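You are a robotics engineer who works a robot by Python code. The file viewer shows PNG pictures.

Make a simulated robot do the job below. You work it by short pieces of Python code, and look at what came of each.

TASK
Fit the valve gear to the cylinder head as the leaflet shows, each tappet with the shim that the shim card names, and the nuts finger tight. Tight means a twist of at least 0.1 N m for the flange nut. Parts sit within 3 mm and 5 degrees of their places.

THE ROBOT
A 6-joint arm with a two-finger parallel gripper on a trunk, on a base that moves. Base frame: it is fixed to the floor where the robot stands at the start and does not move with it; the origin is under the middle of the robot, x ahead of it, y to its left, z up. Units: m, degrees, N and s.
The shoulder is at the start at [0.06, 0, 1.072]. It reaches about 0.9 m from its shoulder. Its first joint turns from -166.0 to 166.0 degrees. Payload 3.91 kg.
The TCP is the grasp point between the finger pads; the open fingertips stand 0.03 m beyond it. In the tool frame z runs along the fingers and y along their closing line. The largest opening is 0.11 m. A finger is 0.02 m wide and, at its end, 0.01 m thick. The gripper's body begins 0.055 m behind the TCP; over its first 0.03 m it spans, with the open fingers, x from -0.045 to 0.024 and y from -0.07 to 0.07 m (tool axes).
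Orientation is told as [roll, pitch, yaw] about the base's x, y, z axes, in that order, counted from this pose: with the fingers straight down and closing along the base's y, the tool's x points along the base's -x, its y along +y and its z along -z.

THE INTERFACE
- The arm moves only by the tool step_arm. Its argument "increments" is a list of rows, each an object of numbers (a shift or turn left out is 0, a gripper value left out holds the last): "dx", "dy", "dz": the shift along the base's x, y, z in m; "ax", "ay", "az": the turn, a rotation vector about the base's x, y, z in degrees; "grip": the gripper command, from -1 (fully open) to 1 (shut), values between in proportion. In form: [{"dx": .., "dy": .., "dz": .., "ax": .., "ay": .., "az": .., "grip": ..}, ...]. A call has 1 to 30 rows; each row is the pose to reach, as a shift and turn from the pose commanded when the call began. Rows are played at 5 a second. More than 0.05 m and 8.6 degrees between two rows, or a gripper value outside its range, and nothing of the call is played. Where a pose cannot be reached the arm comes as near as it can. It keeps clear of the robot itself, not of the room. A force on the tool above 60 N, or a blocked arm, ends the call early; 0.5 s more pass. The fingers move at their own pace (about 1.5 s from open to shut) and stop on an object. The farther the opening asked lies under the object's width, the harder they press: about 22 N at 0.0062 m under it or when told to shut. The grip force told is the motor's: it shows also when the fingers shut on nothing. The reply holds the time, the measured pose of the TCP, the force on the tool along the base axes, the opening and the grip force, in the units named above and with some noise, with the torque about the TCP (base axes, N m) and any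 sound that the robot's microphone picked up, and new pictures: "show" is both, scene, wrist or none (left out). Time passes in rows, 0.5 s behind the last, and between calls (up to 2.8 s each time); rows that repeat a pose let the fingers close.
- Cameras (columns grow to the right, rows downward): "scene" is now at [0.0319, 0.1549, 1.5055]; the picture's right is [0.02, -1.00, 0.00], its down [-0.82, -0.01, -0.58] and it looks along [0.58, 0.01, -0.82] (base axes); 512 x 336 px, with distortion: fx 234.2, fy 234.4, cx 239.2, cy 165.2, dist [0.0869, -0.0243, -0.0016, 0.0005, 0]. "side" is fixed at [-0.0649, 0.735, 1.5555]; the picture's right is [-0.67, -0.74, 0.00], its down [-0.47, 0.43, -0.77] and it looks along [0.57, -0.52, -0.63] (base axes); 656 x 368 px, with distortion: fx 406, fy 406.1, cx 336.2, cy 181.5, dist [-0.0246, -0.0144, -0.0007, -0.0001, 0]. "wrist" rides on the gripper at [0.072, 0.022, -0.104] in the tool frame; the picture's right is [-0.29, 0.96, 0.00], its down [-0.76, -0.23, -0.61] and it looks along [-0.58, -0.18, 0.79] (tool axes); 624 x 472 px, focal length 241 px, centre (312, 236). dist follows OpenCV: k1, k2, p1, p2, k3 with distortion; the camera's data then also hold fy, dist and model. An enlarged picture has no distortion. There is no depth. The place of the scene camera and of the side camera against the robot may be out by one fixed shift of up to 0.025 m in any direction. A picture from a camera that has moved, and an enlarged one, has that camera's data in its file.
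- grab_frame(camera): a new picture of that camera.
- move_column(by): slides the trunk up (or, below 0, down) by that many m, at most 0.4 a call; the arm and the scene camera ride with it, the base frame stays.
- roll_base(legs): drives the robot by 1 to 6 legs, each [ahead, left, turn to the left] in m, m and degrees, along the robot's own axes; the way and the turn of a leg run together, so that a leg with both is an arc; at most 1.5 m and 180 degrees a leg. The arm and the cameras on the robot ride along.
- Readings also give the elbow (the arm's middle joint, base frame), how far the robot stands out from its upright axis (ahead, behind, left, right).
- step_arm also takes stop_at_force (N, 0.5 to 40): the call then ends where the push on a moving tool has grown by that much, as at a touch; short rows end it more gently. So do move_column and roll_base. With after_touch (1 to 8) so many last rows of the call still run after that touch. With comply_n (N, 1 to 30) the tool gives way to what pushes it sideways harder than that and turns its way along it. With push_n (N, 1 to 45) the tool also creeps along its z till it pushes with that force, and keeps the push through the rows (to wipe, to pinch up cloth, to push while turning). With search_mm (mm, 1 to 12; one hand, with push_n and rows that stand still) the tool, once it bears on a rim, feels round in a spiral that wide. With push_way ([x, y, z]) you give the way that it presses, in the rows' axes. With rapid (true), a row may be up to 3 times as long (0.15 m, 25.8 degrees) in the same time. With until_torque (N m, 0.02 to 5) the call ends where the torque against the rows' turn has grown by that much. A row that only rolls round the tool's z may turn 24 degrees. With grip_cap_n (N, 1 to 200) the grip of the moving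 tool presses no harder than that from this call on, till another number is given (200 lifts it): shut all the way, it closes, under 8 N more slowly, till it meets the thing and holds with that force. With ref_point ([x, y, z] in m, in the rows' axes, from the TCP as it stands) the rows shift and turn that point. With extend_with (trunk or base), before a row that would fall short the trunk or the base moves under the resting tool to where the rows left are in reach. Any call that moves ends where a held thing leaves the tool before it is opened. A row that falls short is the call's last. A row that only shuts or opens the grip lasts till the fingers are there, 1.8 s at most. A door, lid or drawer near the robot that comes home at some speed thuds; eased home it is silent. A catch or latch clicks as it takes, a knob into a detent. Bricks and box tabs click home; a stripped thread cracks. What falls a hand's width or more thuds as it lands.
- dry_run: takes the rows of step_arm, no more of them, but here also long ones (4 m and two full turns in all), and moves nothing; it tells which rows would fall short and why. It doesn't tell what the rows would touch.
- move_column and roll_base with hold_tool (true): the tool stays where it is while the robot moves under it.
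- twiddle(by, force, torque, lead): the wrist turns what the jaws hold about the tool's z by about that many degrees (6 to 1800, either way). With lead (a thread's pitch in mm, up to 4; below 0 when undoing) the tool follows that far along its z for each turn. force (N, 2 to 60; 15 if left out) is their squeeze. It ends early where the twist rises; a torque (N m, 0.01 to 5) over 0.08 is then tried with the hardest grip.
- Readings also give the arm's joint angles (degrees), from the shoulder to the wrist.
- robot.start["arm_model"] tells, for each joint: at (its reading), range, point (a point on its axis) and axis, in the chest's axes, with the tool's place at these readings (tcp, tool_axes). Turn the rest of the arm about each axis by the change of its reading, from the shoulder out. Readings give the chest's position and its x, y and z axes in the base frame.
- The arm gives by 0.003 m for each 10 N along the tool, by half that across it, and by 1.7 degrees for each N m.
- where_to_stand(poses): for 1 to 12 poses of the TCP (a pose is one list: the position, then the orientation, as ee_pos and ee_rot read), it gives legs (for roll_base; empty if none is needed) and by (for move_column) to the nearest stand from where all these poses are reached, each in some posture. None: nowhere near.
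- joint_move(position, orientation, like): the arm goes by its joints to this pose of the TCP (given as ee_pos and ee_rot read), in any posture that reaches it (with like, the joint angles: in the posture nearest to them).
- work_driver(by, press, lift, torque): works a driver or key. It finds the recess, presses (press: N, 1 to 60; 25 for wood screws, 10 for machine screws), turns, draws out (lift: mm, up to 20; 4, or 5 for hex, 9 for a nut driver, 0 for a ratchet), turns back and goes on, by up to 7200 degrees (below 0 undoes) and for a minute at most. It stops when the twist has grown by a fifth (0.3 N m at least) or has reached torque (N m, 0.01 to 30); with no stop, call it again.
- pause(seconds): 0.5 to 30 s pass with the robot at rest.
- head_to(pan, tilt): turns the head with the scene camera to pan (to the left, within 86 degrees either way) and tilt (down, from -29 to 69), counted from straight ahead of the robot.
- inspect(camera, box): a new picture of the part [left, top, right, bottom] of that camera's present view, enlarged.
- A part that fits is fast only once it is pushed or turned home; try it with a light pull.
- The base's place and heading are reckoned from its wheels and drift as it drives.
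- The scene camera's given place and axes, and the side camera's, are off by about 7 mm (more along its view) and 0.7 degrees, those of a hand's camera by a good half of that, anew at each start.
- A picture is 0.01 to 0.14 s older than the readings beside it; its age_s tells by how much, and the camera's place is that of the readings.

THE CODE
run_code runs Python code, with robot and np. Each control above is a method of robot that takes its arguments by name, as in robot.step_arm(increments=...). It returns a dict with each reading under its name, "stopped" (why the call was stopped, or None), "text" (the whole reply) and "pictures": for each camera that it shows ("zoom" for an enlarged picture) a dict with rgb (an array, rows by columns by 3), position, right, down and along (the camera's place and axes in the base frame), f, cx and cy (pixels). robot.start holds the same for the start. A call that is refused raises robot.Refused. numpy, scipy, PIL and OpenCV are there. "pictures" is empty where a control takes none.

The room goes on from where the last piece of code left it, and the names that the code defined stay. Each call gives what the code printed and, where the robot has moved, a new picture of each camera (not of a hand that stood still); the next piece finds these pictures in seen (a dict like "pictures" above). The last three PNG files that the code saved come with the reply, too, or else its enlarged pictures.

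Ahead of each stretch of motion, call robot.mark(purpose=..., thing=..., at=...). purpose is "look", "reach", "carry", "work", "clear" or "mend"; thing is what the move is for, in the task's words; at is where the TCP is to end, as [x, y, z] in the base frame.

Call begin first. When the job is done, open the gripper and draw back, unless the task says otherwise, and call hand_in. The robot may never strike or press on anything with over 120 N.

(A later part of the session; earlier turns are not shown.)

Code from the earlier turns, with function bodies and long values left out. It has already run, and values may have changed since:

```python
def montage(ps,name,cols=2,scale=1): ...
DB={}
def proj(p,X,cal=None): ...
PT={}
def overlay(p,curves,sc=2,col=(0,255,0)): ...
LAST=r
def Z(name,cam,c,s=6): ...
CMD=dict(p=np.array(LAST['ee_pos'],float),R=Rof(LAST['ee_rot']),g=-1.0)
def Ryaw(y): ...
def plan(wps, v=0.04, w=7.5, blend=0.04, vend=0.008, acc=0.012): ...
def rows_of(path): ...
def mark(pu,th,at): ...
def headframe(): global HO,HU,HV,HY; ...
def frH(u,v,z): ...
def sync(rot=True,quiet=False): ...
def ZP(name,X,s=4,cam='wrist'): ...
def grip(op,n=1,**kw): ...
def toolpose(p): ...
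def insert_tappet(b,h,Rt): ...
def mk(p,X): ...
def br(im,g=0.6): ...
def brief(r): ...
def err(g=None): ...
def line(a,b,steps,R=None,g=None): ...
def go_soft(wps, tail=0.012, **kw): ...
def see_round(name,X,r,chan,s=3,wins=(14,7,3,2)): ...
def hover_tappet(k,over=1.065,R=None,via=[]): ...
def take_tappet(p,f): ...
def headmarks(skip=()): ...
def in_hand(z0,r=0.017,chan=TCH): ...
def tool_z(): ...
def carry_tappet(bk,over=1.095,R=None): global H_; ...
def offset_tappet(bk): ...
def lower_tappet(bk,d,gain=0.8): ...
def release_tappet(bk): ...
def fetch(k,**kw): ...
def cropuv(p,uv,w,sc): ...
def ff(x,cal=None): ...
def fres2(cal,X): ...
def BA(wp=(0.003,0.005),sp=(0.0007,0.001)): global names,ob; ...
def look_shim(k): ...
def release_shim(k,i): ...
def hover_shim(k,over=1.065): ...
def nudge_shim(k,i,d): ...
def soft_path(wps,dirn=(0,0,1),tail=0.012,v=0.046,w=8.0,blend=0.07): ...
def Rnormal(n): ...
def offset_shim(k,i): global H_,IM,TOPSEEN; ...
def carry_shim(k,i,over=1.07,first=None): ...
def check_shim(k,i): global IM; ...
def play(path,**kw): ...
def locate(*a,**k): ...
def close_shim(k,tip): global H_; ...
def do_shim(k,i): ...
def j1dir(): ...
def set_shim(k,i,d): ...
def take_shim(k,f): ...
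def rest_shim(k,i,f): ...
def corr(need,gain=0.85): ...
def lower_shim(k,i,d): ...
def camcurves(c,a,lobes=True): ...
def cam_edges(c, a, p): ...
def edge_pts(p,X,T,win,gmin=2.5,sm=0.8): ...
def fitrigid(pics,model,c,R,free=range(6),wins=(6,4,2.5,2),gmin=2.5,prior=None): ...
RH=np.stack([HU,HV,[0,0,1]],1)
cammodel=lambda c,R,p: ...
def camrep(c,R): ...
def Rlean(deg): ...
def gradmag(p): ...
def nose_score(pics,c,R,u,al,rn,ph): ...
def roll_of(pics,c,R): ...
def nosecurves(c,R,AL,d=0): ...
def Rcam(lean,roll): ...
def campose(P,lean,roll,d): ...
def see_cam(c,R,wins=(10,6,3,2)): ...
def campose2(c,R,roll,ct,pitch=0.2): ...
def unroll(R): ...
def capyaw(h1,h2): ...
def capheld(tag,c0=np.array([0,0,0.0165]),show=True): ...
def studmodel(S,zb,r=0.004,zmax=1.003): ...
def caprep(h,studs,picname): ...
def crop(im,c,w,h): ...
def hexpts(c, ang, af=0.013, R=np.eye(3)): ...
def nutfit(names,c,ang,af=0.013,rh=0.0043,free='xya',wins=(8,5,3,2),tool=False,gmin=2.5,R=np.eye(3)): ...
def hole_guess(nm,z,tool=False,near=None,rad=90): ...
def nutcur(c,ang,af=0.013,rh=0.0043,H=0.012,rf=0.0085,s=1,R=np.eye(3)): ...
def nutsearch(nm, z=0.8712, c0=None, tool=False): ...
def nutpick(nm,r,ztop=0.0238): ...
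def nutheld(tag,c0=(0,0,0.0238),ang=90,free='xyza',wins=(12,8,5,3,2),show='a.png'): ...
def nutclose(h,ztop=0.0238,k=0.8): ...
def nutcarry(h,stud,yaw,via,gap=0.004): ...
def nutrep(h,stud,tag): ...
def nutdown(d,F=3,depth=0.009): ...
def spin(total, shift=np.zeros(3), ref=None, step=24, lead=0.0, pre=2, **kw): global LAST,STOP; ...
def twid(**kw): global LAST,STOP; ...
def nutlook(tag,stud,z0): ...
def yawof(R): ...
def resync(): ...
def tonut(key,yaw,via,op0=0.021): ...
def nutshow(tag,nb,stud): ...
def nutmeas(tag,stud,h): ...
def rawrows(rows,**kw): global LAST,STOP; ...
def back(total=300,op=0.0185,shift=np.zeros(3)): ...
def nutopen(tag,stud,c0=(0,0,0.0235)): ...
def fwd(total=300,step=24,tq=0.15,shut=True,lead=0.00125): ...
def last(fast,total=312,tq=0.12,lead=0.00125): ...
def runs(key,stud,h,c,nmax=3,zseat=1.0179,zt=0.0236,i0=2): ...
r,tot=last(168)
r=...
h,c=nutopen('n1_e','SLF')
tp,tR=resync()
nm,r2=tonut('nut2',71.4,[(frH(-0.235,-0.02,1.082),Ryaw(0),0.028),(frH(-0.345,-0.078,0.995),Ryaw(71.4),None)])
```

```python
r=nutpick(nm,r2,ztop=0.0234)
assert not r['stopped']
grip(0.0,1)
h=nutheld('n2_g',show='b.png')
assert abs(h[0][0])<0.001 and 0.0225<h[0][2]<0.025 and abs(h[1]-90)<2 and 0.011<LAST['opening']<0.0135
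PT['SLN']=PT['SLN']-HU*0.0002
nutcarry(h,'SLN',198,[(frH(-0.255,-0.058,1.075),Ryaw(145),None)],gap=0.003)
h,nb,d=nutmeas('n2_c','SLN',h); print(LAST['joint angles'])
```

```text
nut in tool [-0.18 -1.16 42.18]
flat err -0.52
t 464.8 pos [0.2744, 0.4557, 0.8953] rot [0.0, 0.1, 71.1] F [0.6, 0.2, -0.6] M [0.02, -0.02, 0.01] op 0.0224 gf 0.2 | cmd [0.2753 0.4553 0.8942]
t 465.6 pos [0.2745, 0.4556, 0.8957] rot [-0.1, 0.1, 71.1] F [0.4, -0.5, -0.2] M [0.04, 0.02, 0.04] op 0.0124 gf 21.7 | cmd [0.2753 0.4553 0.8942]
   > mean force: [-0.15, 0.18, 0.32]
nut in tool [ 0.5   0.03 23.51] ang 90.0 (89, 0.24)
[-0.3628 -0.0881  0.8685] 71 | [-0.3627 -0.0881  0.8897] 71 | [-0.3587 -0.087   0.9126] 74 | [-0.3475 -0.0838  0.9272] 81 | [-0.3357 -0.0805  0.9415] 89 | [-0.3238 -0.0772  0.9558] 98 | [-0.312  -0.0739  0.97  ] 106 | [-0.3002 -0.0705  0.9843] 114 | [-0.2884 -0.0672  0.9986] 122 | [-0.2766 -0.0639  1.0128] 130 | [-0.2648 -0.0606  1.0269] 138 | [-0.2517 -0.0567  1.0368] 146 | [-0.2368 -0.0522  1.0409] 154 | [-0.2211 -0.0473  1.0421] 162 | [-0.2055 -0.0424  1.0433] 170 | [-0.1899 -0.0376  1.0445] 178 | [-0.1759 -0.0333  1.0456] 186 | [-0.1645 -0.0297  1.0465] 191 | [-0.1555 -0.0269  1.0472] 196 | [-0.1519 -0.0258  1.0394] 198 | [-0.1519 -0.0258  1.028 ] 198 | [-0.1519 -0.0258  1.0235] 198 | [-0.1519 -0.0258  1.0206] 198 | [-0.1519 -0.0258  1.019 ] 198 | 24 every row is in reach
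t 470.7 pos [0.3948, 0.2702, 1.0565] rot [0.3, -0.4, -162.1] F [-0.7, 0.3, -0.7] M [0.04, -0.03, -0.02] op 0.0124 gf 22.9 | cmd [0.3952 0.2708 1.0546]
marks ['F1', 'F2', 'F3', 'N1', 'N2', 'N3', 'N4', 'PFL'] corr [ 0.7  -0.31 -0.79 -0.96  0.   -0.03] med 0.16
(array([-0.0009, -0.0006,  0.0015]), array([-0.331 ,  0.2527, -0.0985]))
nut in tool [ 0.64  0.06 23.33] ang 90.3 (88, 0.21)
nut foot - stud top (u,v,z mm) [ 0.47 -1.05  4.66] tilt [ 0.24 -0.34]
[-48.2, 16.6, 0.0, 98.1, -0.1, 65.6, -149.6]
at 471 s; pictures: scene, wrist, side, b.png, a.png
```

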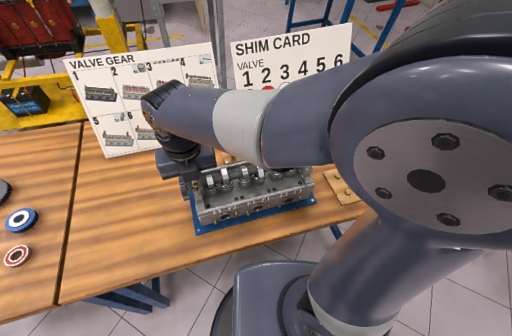

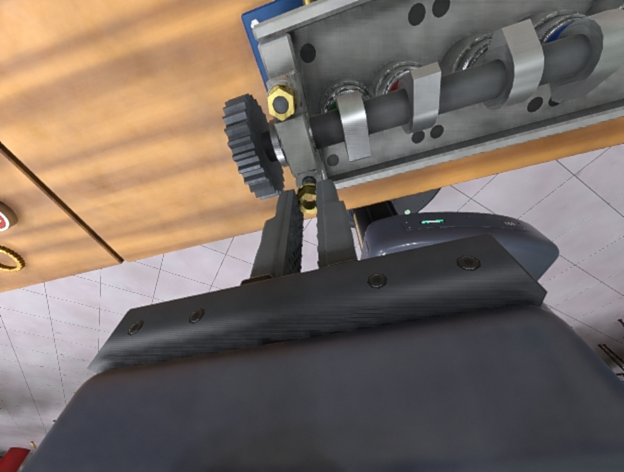

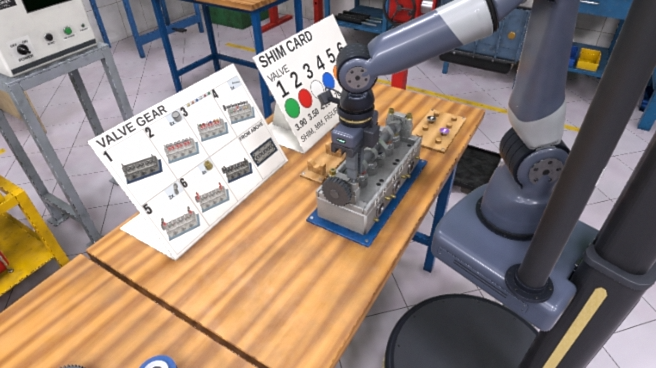

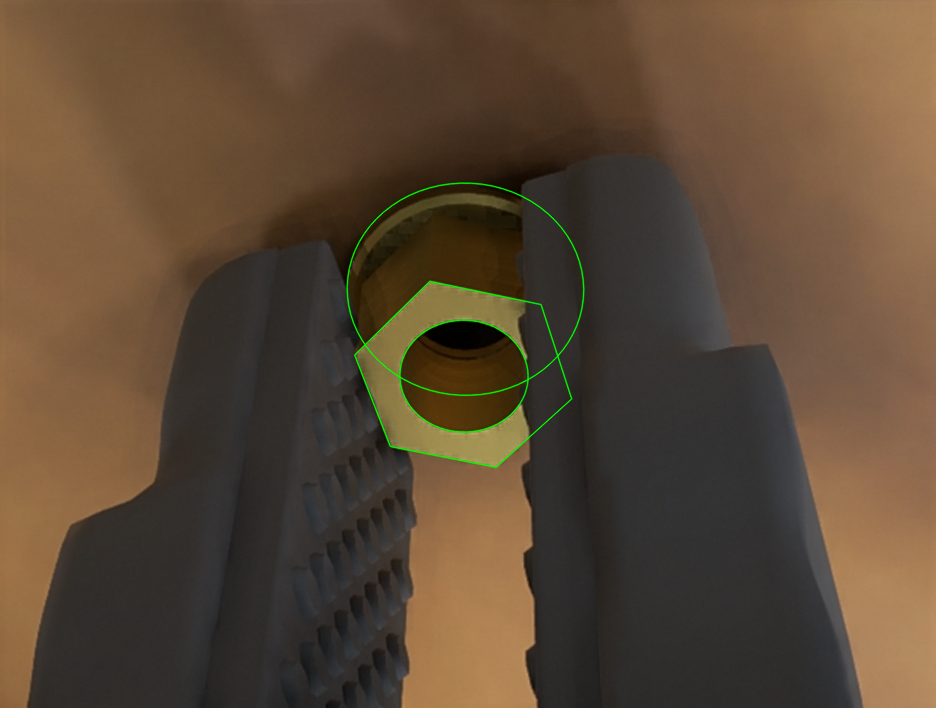

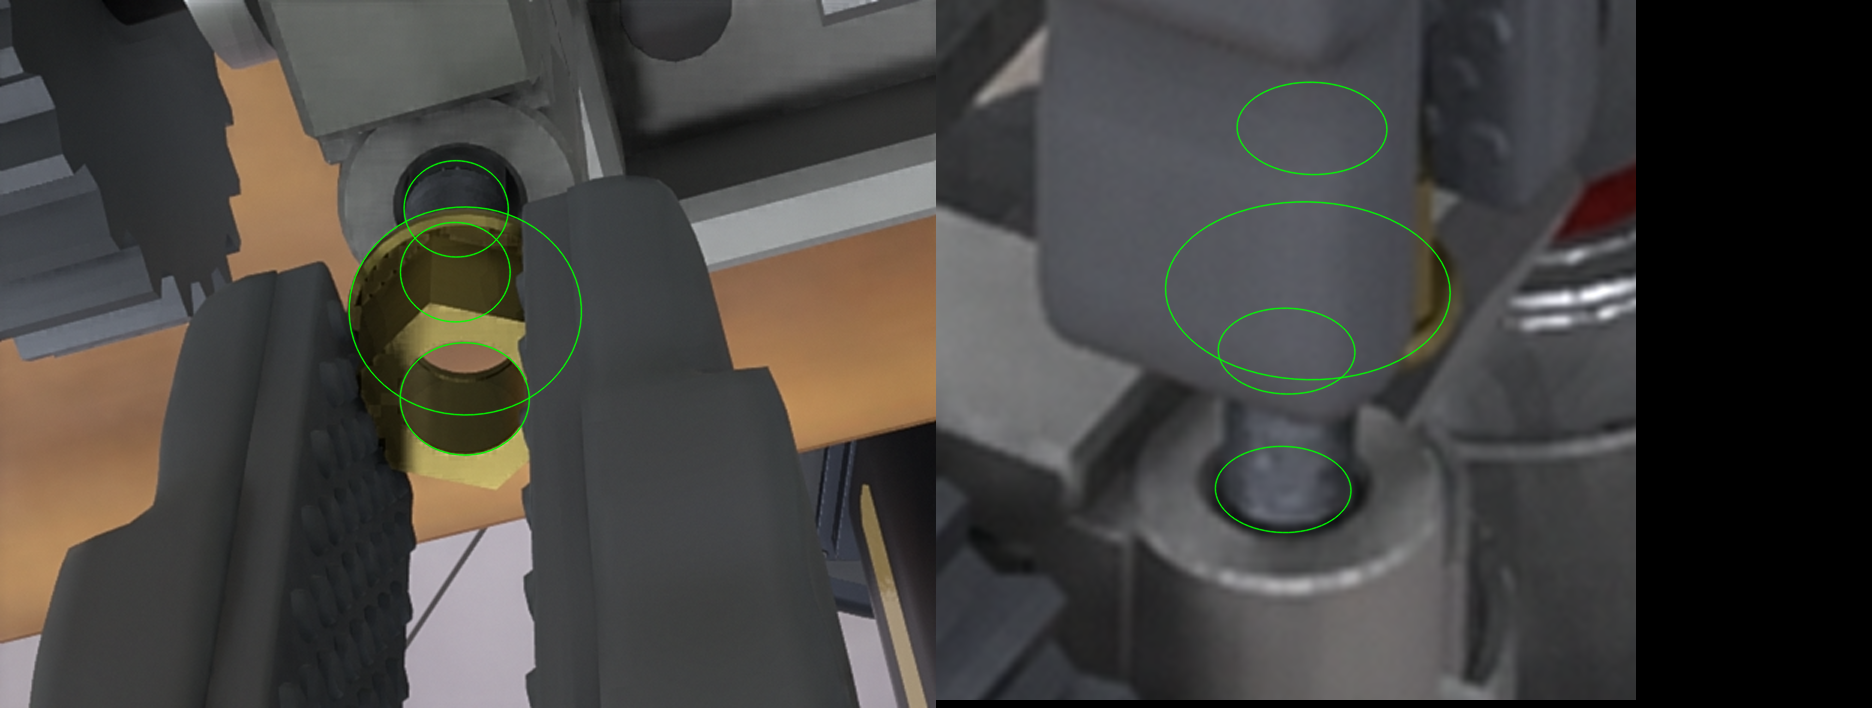

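```python
dd=d*[0.8,0.8,1]
r=nutdown(dd,F=4,depth=0.0085)
h,nb,d=nutmeas('n2_t','SLN',h)
if d[2]<-0.0003 and np.hypot(*d[:2])<0.0008:
    mark('work','flange nut',CMD['p']-[0,0,0.005])
    r=spin(300,ref=CMD['R']@np.array([0.0005,0,0]),step=23.1,pre=1,push_n=4,until_torque=0.15)
    h,nb,d=nutmeas('n2_u','SLN',h); print(LAST['joint angles'])
```

```text
t 472.7 pos [0.3945, 0.2696, 1.0457] rot [0.3, -0.4, -162.1] F [0.2, -1.1, -2.0] M [0.03, 0.0, 0.03] op 0.0124 gf 21.7 | cmd [0.3959 0.2714 1.0465]
   > stopped in row 7: the force on the tool changed by as much as was asked; the commanded pose now lies on the row's line, as far along as the tool got
marks ['F1', 'F2', 'F3', 'N1', 'N2', 'N3', 'N4', 'N5', 'PFL'] corr [ 0.52 -0.99 -0.41 -0.39 -0.11 -1.46] med 0.2
(array([-0.0006, -0.0004,  0.0004]), array([-0.3375,  0.2094, -0.103 ]))
nut in tool [ 0.19 -0.07 24.2 ] ang 89.8 (88, 0.24)
nut foot - stud top (u,v,z mm) [-0.03 -0.32 -5.37] tilt [ 0.26 -0.3 ]
t 476.4 pos [0.3952, 0.2703, 1.0457] rot [-0.1, 0.0, -101.7] F [-0.9, -0.1, 3.5] M [0.01, 0.05, 0.03] op 0.0124 gf 21.6 | cmd [0.3963 0.271  1.0457]
marks ['F1', 'F2', 'F3', 'F4', 'N2', 'N3', 'PFL'] corr [ 0.3  -1.37  0.25 -0.25  0.46 -0.05] med 0.13
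(array([-0.0008, -0.0004, -0.0002]), array([-0.0345,  0.0101,  0.3881]))
nut in tool [ 0.33 -0.04 23.81] ang 89.9 (86, 0.24)
nut foot - stud top (u,v,z mm) [-0.14 -0.1  -6.36] tilt [ 0.03 -0.02]
[-48.0, 17.5, 0.0, 99.1, 0.1, 63.4, 149.7]
at 476 s; pictures: scene, wrist, side, a.png
```

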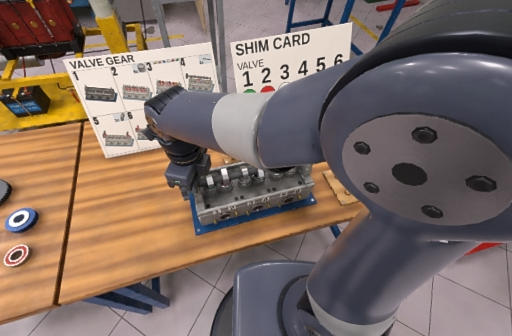

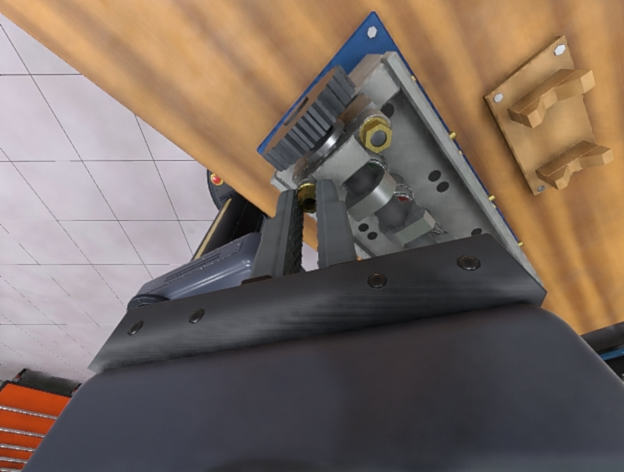

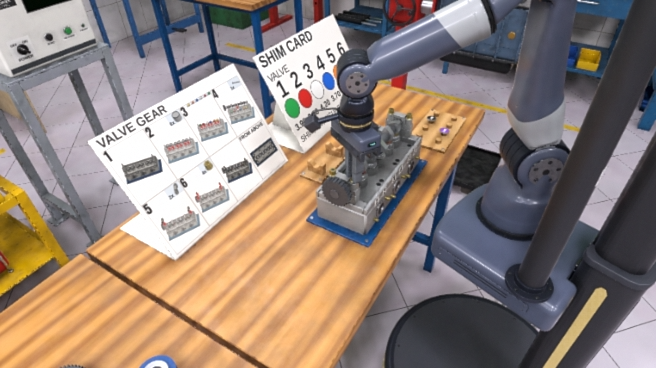

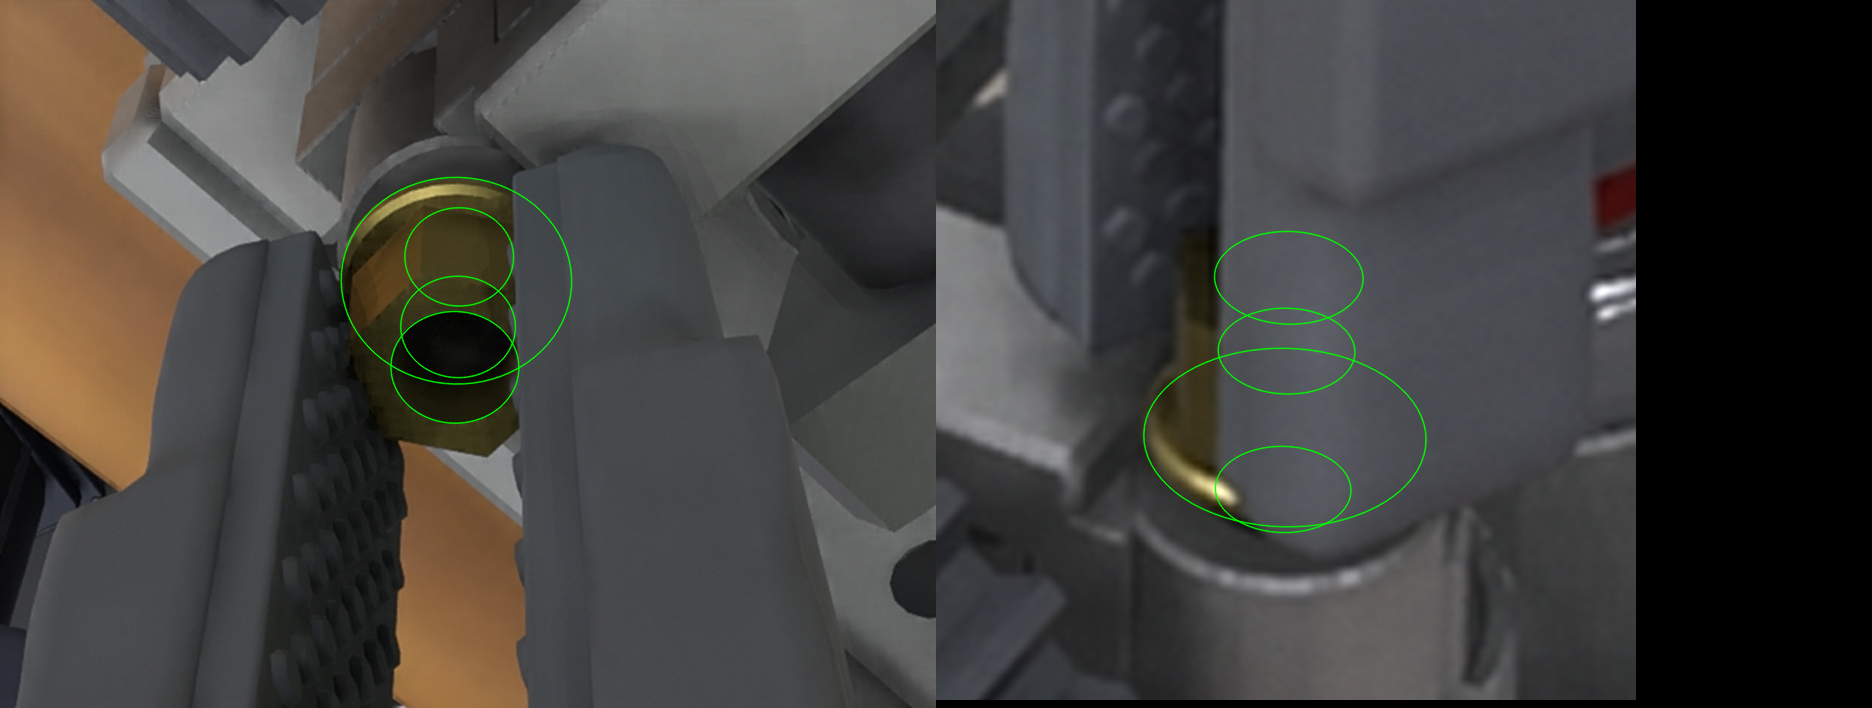

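```python
mark('work','flange nut',CMD['p']-[0,0,0.004])
back(300,op=0.018,shift=np.array([0,0,0.0016]))
h,c=nutopen('n2_o1','SLN')
assert np.hypot(*h[0][:2])<0.0015 and 1.021<c[2]<1.0227 and abs(h[1]-90)<4
h,c=runs('n2','SLN',h,c)
```

```text
t 479.9 pos [0.3947, 0.2707, 1.0459] rot [0.2, -0.2, -161.6] F [0.7, -0.2, 0.7] M [-0.04, 0.0, 0.02] op 0.018 gf 0.0 | cmd [0.3963 0.271  1.0473]
marks ['F1', 'F2', 'F3', 'N1', 'N2', 'N3', 'N4', 'N5', 'PFL'] corr [-0.86 -0.97 -0.24 -0.79  0.3   0.33] med 0.21
nut in tool [ 0.66  0.27 23.82] ang 90.0 (108, 0.23)
nut top z 1.0220 off stud [-0.02 -0.11] tool z 1.0458 tilt [ 0.16 -0.23]
== left about 1175
t 483.4 pos [0.3942, 0.2695, 1.0449] rot [0.1, -0.4, -102.0] F [0.4, -3.5, 1.5] M [0.0, -0.05, 0.02] op 0.0124 gf 22.2 | cmd [0.3963 0.271  1.0463]
   turned 300
t 486.8 pos [0.3948, 0.2695, 1.0462] rot [-0.1, -0.1, -161.6] F [-0.4, 0.9, 0.0] M [0.01, 0.01, -0.01] op 0.0183 gf 0.0 | cmd [0.3966 0.2709 1.0461]
marks ['F1', 'F2', 'F3', 'N1', 'N2', 'N3', 'N4'] corr [-0.28 -0.12  0.36 -0.44  0.18 -1.12] med 0.14
nut in tool [ 0.57  0.12 23.91] ang 90.0 (108, 0.24)
nut top z 1.0210 off stud [ 0.02 -0.17] tool z 1.0449 tilt [-0.04 -0.03]
== left about 890
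t 490.4 pos [0.3943, 0.2697, 1.044] rot [0.1, -0.3, -102.0] F [-0.7, 0.2, 1.8] M [0.02, -0.01, 0.01] op 0.0124 gf 21.6 | cmd [0.3966 0.2709 1.0451]
   turned 300
t 493.9 pos [0.3957, 0.2705, 1.0434] rot [0.1, -0.2, -161.7] F [-0.2, 0.9, -0.7] M [-0.01, 0.02, 0.02] op 0.0182 gf 0.0 | cmd [0.3969 0.2709 1.0449]
marks ['F1', 'F2', 'F3', 'N1', 'N2', 'N3', 'N4', 'N5'] corr [ 0.85 -1.33  0.15 -0.13 -0.02 -1.82] med 0.11
nut in tool [-0.32 -0.21 23.47] ang 90.0 (107, 0.03)
nut top z 1.0197 off stud [-0.08 -0.14] tool z 1.0432 tilt [ 0.17 -0.23]
== left about 522
t 497.3 pos [0.3944, 0.2702, 1.0425] rot [0.1, -0.1, -101.8] F [-1.5, 2.9, 1.1] M [0.06, -0.01, 0.02] op 0.0121 gf 22.3 | cmd [0.3969 0.2709 1.0439]
   turned 300
t 500.7 pos [0.3956, 0.2706, 1.0426] rot [-0.1, -0.2, -161.7] F [0.3, -0.3, 0.5] M [0.02, 0.01, -0.03] op 0.0185 gf 0.1 | cmd [0.3967 0.2708 1.0439]
marks ['F1', 'F2', 'F3', 'N1', 'N2', 'N3', 'N4', 'N5'] corr [ 0.68 -0.13 -0.74  0.13 -0.02  0.16] med 0.13
nut in tool [-0.84  0.12 23.9 ] ang 90.4 (108, 0.24)
nut top z 1.0187 off stud [-0.07  0.01] tool z 1.0426 tilt [-0.06 -0.25]
at 501 s; pictures: scene, wrist, side, a.png
```

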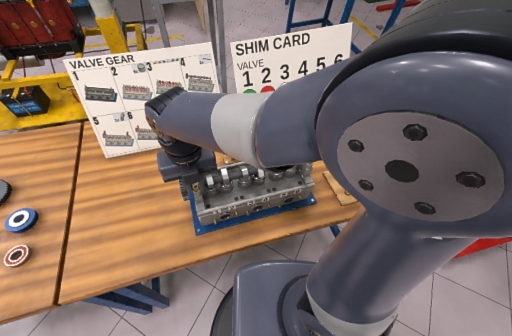

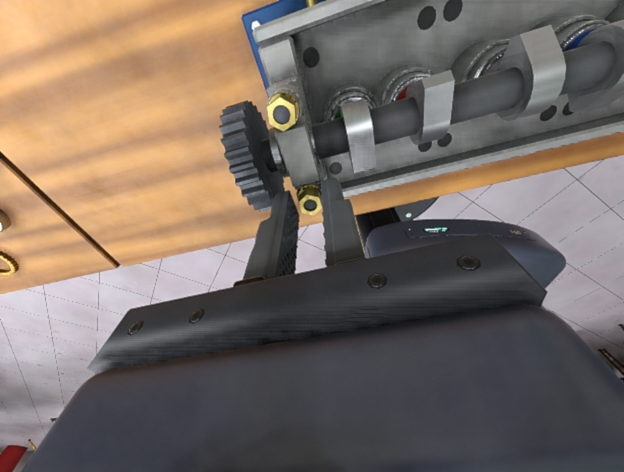

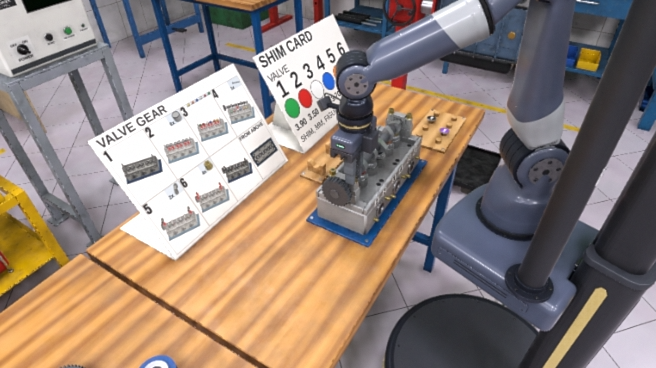

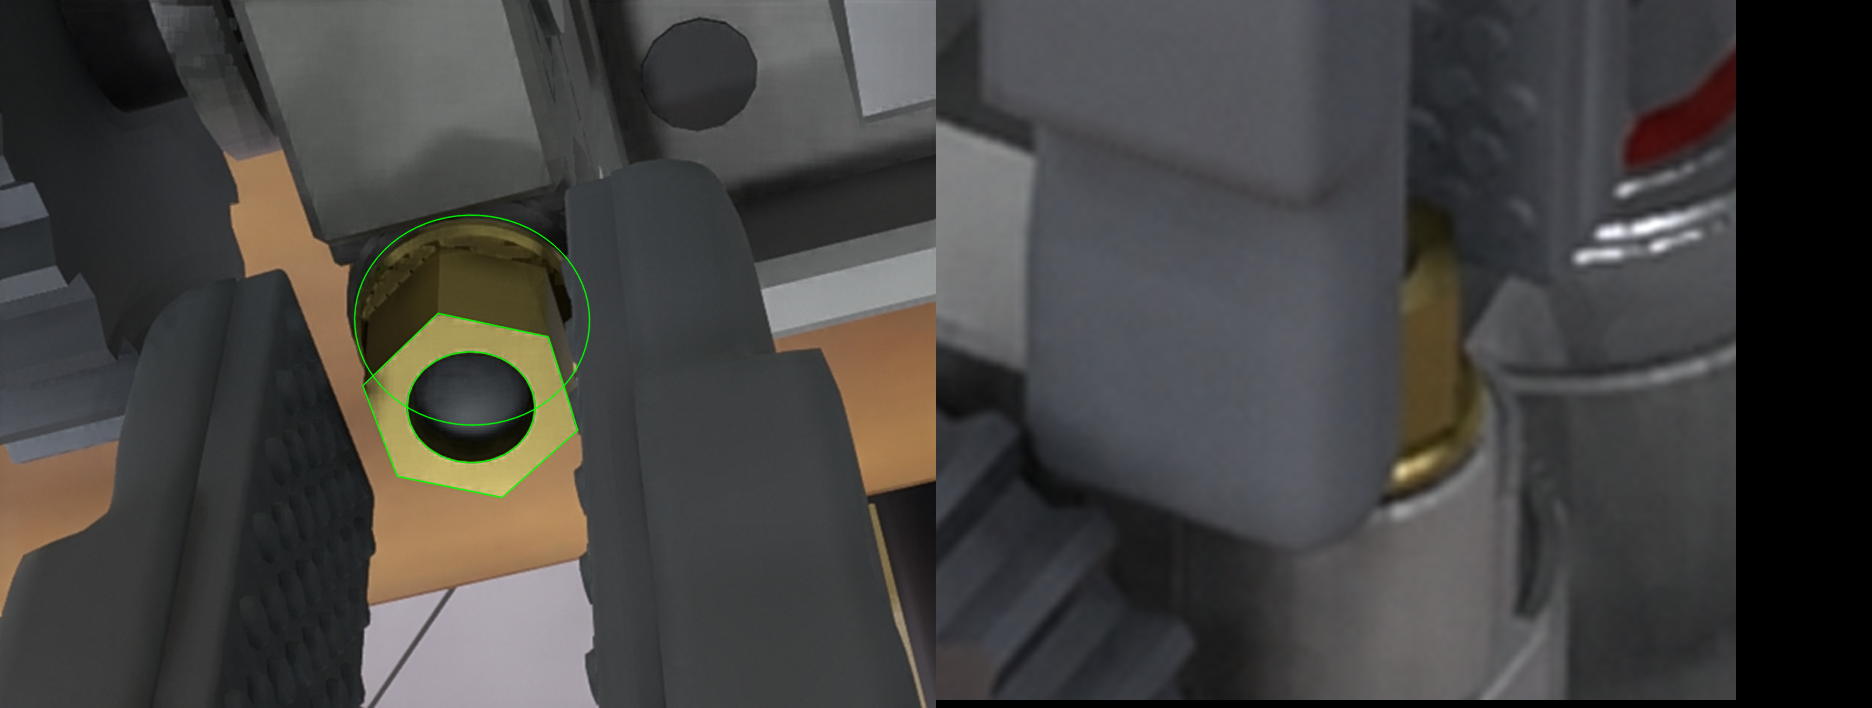

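```python
r,tot=last(192)
if r['stopped'] and tot>200:
    r=spin(7.5,step=1.5,pre=0)
h,c=nutopen('n2_e','SLN')
```

```text
t 505.4 pos [0.3956, 0.2715, 1.0414] rot [-0.1, -0.1, -49.0] F [-0.5, -0.8, 1.5] M [0.01, -0.01, -0.06] op 0.0125 gf 22.2 | cmd [0.3967 0.2708 1.0431]
   > stopped in row 19: the torque grew by the amount asked; the commanded pose is now the measured one
   turned 247.0
t 506.6 pos [0.3958, 0.2714, 1.0414] rot [-0.2, -0.1, -55.8] F [-1.7, -0.4, 0.1] M [0.02, 0.02, 0.22] op 0.0126 gf 21.8 | cmd [0.3967 0.2708 1.0431]
marks ['F2', 'F3', 'N1', 'PFL', 'PNL'] corr [ 1.5   0.2   0.51 -0.3   0.04  0.23] med 0.36
nut in tool [ 0.23  0.01 23.26] ang 87.3 (90, 0.24)
nut top z 1.0181 off stud [-0.41  0.09] tool z 1.0413 tilt [ 0.16 -0.2 ]
at 507 s; pictures: scene, wrist, side, a.png
```

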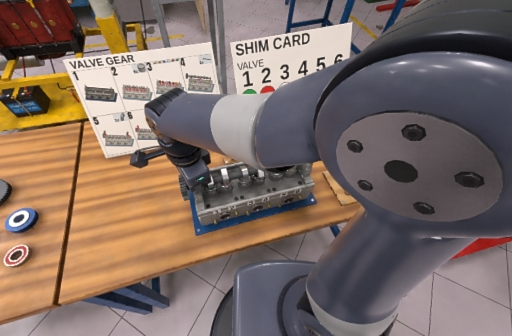

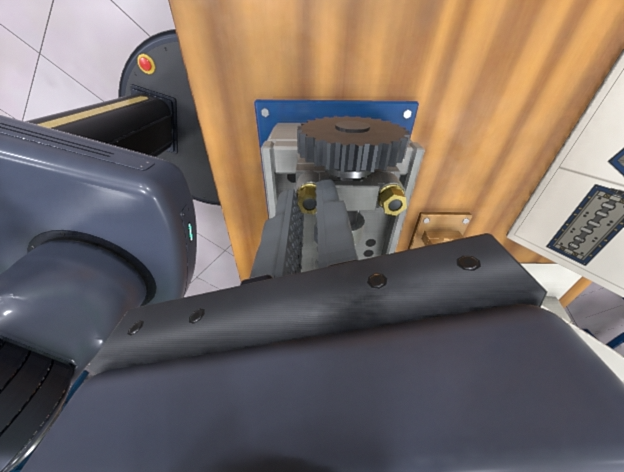

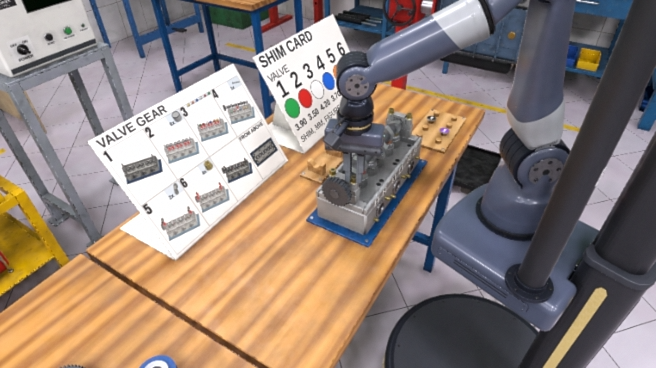

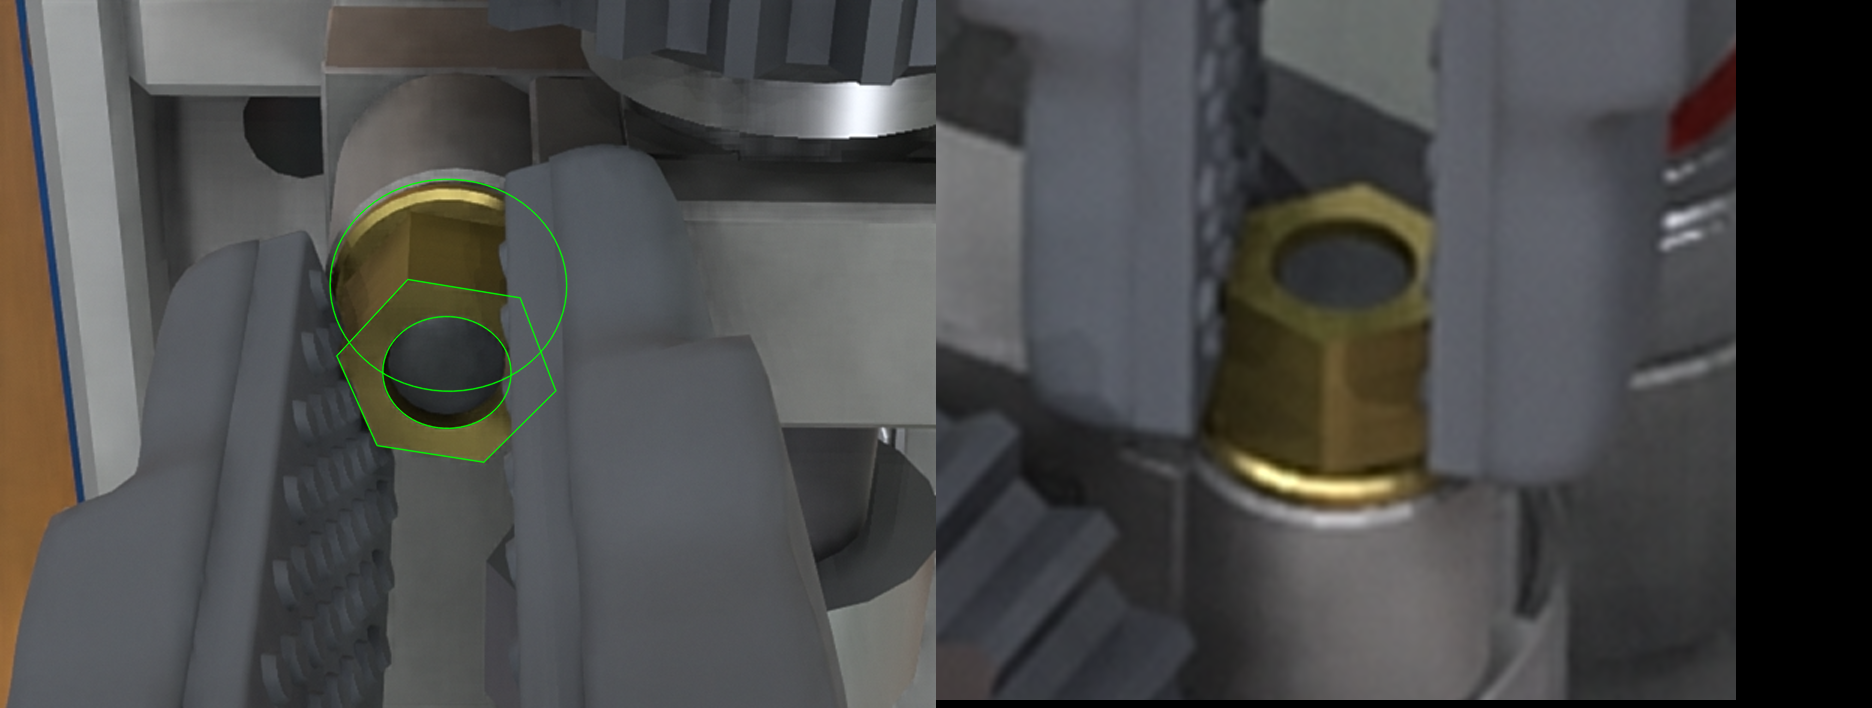

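```python
end=frH(0.2,-0.02,1.17)
mark('clear','flange nut',end)
grip(0.021)
tp,tR=resync(); CMD['p']=tp; CMD['R']=tR
path=plan([(tp+[0,0,0.06],None,0.024),(frH(-0.08,-0.025,1.15),None,0.07),(end,Ryaw(-60),0.11)],v=0.044,w=8,blend=0.05,vend=0.008,acc=0.009)
t=robot.dry_run(increments=rows_of(path))['text'][:200]; print(len(path),t); assert t.startswith('every')
play(path)
a=ZP('f_s1',frH(-0.1,0,0.98),5,'scene'); b=ZP('f_s2',frH(0.08,0,0.98),5,'scene'); c=ZP('f_d1',frH(-0.1,0,0.98),6,'side'); e=ZP('f_d2',frH(0.08,0,0.98),6,'side')
montage([a,b,c,e],'a.png',2,1.45)
```

```text
t 507.1 pos [0.395, 0.2703, 1.0402] rot [-0.3, -0.1, -56.5] F [0.1, -0.8, 0.0] M [-0.02, 0.04, 0.01] op 0.0212 gf 0.1 | cmd [0.3967 0.2708 1.0431]
   > mean force: [-0.04, -0.37, 0.07]
marks ['F2', 'F3', 'N1', 'N2', 'N3', 'PFL', 'PNL'] corr [ 0.92  0.39 -0.23 -0.09 -0.13 -0.28] med 0.25
resync [-0.6  0.5 -2.2] 0.1
16 every row is in reach
t 511.5 pos [0.5021, -0.0658, 1.1697] rot [0.4, 0.2, -59.8] F [-0.2, 0.1, 0.6] M [0.02, 0.02, 0.03] op 0.1093 gf 0.1 | cmd [ 0.5029 -0.0643  1.17  ]
at 511 s; pictures: scene, wrist, side, a.png
```

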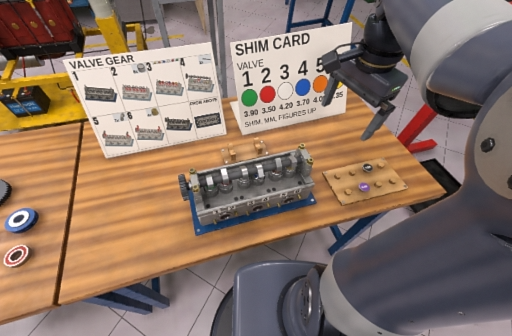

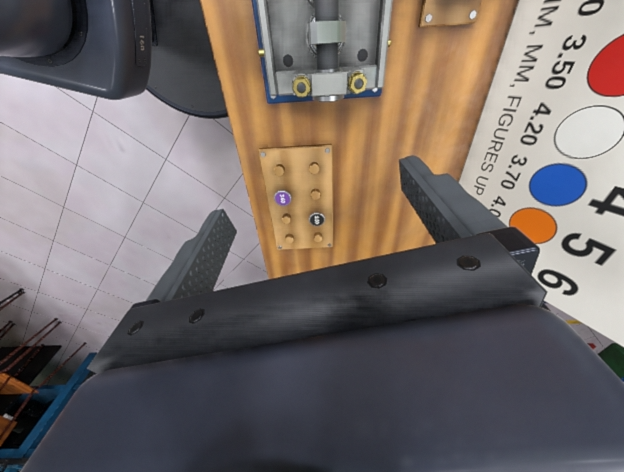

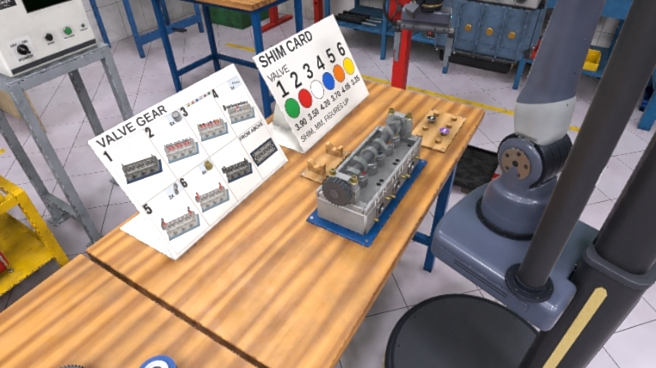

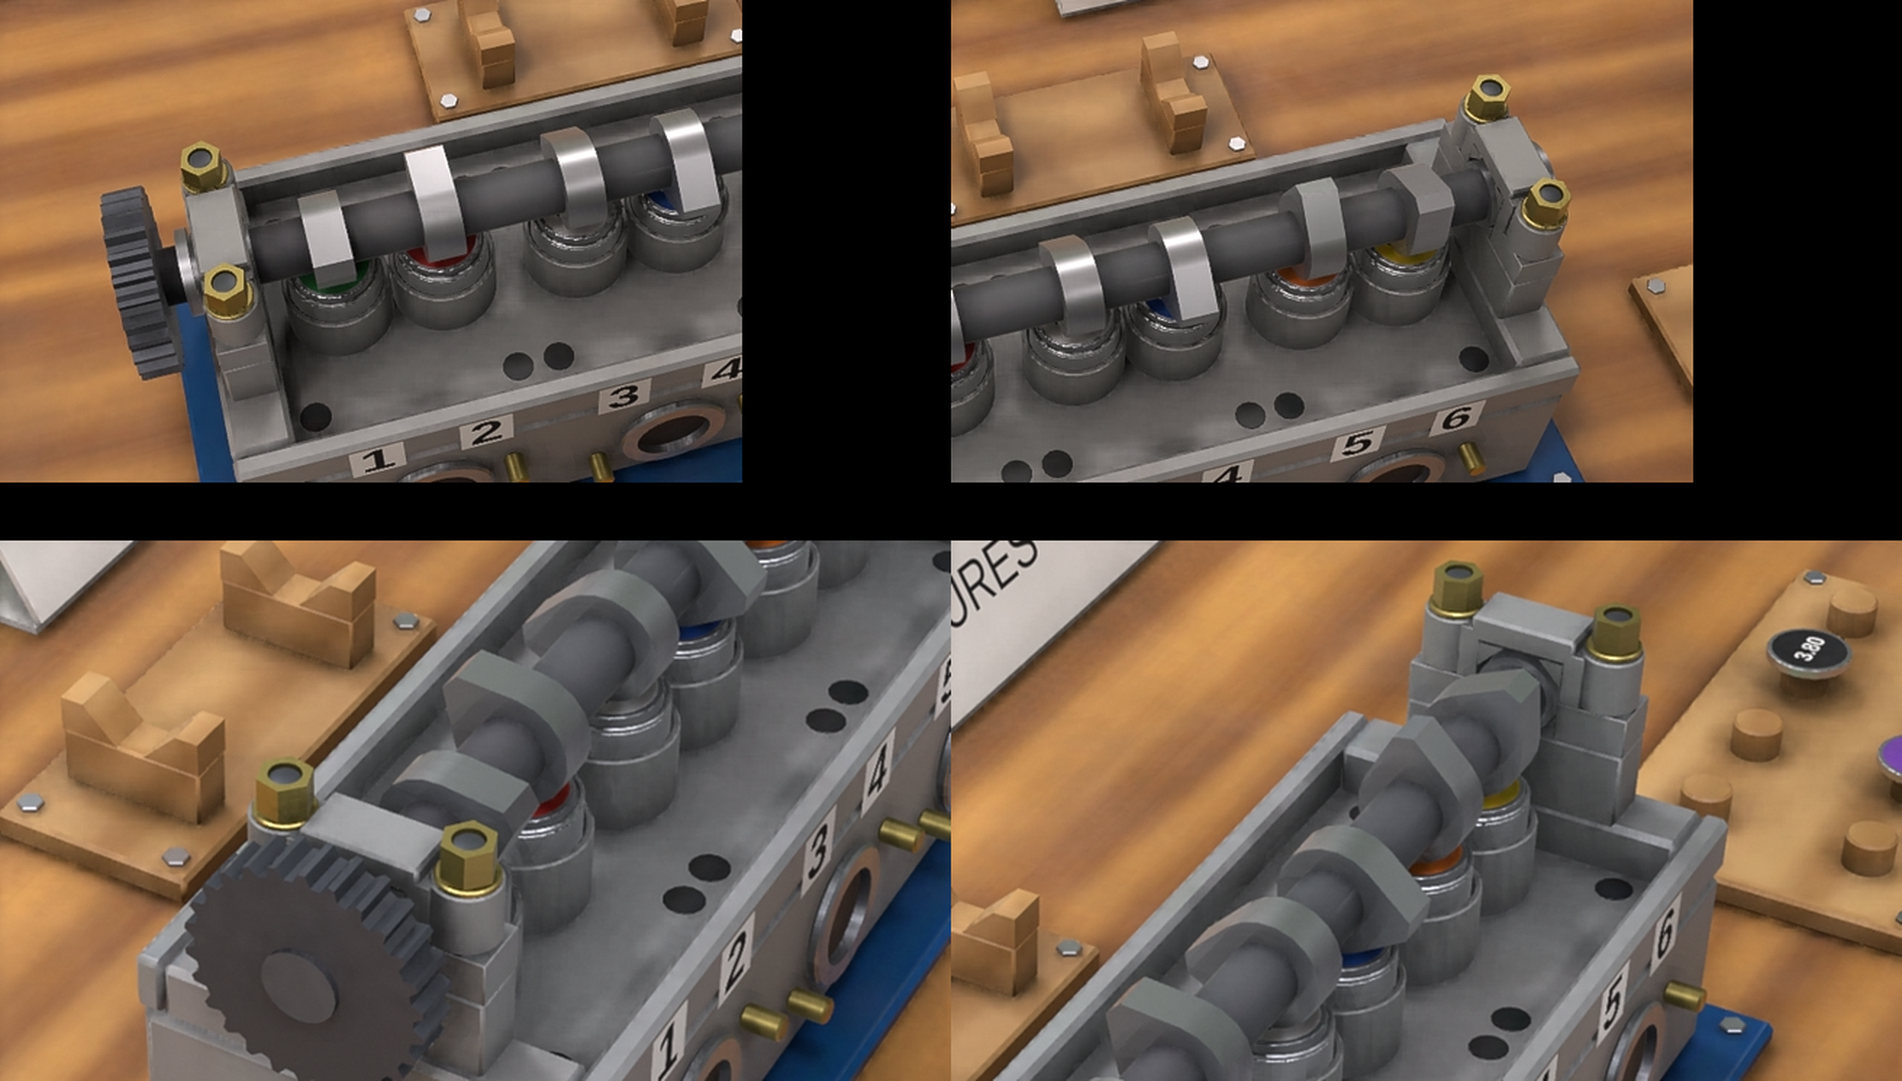

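```python
c0=frH(0,0,0.9876); pics=[DB[k] for k in('f_s1','f_s2','f_d1','f_d2')]
c,R,q=fitrigid(pics,cammodel,c0,RH.copy(),free=(0,1,2,4,5),wins=(6,3,2)); print('shaft',camrep(c,R),q,'roll',roll_of(pics,c,R))
for k,prev in(('SRF','n4_z2'),('SRN','n3_e2'),('SLF','n1_e'),('SLN','n2_e')):
    ZP('fn_'+k,PT[k],6,'scene'); ZP('fd_'+k,PT[k],6,'side'); best=None
    for a in range(0,60,10):
        r=nutfit(['fn_'+k,'fd_'+k],np.r_[PT[k][:2],1.018],a,rh=0.00433,free='xyza',wins=(3,2,1.5)); s=r[4][0]/(r[4][1]+0.3)
        if best is None or s>best[0]: best=(s,r)
    r=best[1]; tp,tR=toolpose(DB[prev]); print(k,'top z %.4f'%r[0][2],'ang %.1f'%(r[1]%60),'at tightening %.1f'%((yawof(tR)+93)%60),r[4])
a=Z('f_card','scene',(290,85),3.5); b=Z('f_leaf','scene',(180,125),4); w=ZP('f_sh3',frH(-0.0205,-0.01,0.972),6,'scene')
montage([a,b,crop(overlay(w,[],3),(proj(w,frH(-0.0205,-0.01,0.972))+.5)*3,256,168)],'a.png',2,1.7)
```

```text
shaft (array([ -0.3,  -0.4, 987.8]), 'pitch', np.float64(-0.0), 'yaw', np.float64(0.03)) (854, 0.54) roll (np.float64(0.25), np.float64(1.51))
SRF top z 1.0175 ang 2.6 at tightening 2.0 (211, 0.09)
SRN top z 1.0178 ang 45.5 at tightening 46.0 (200, 0.2)
SLF top z 1.0179 ang 32.8 at tightening 33.6 (212, 0.2)
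SLN top z 1.0178 ang 37.3 at tightening 37.2 (214, 0.17)
at 511 s; pictures: a.png
```

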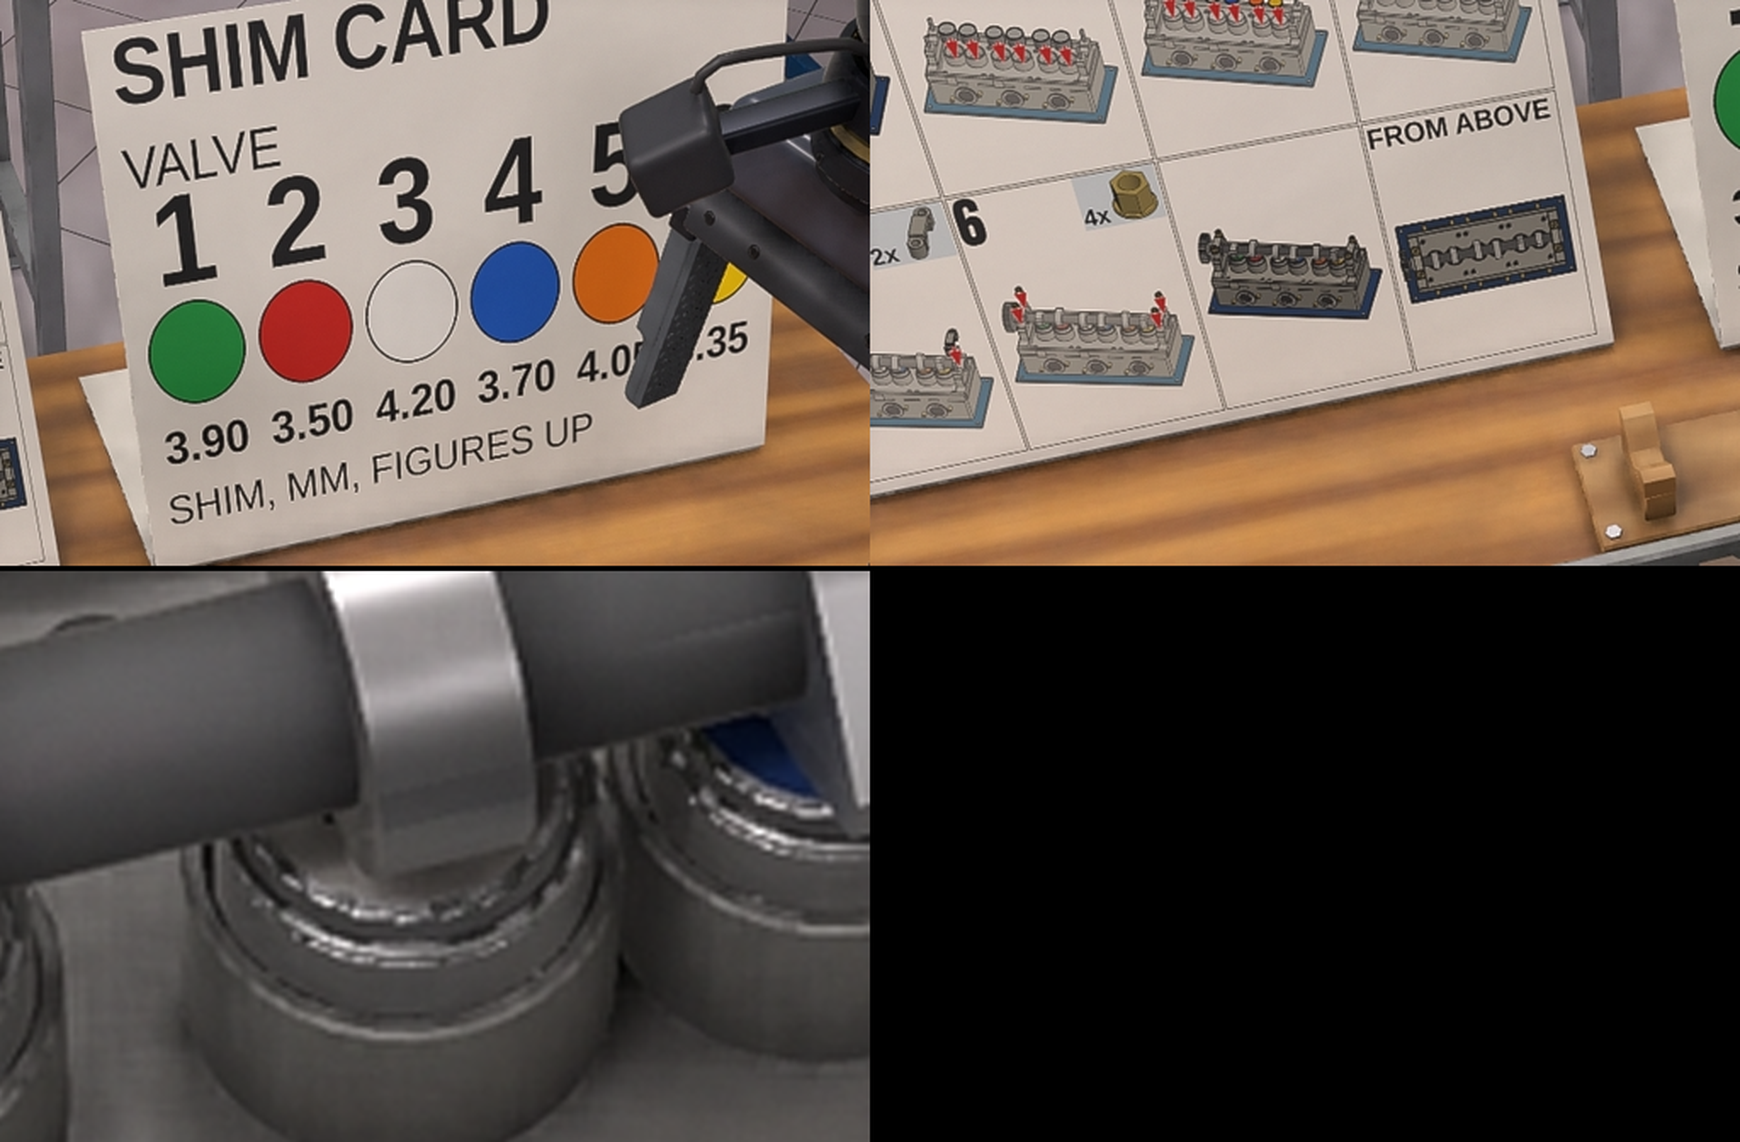

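Request:
hand_in()

```text
Handed in.
```

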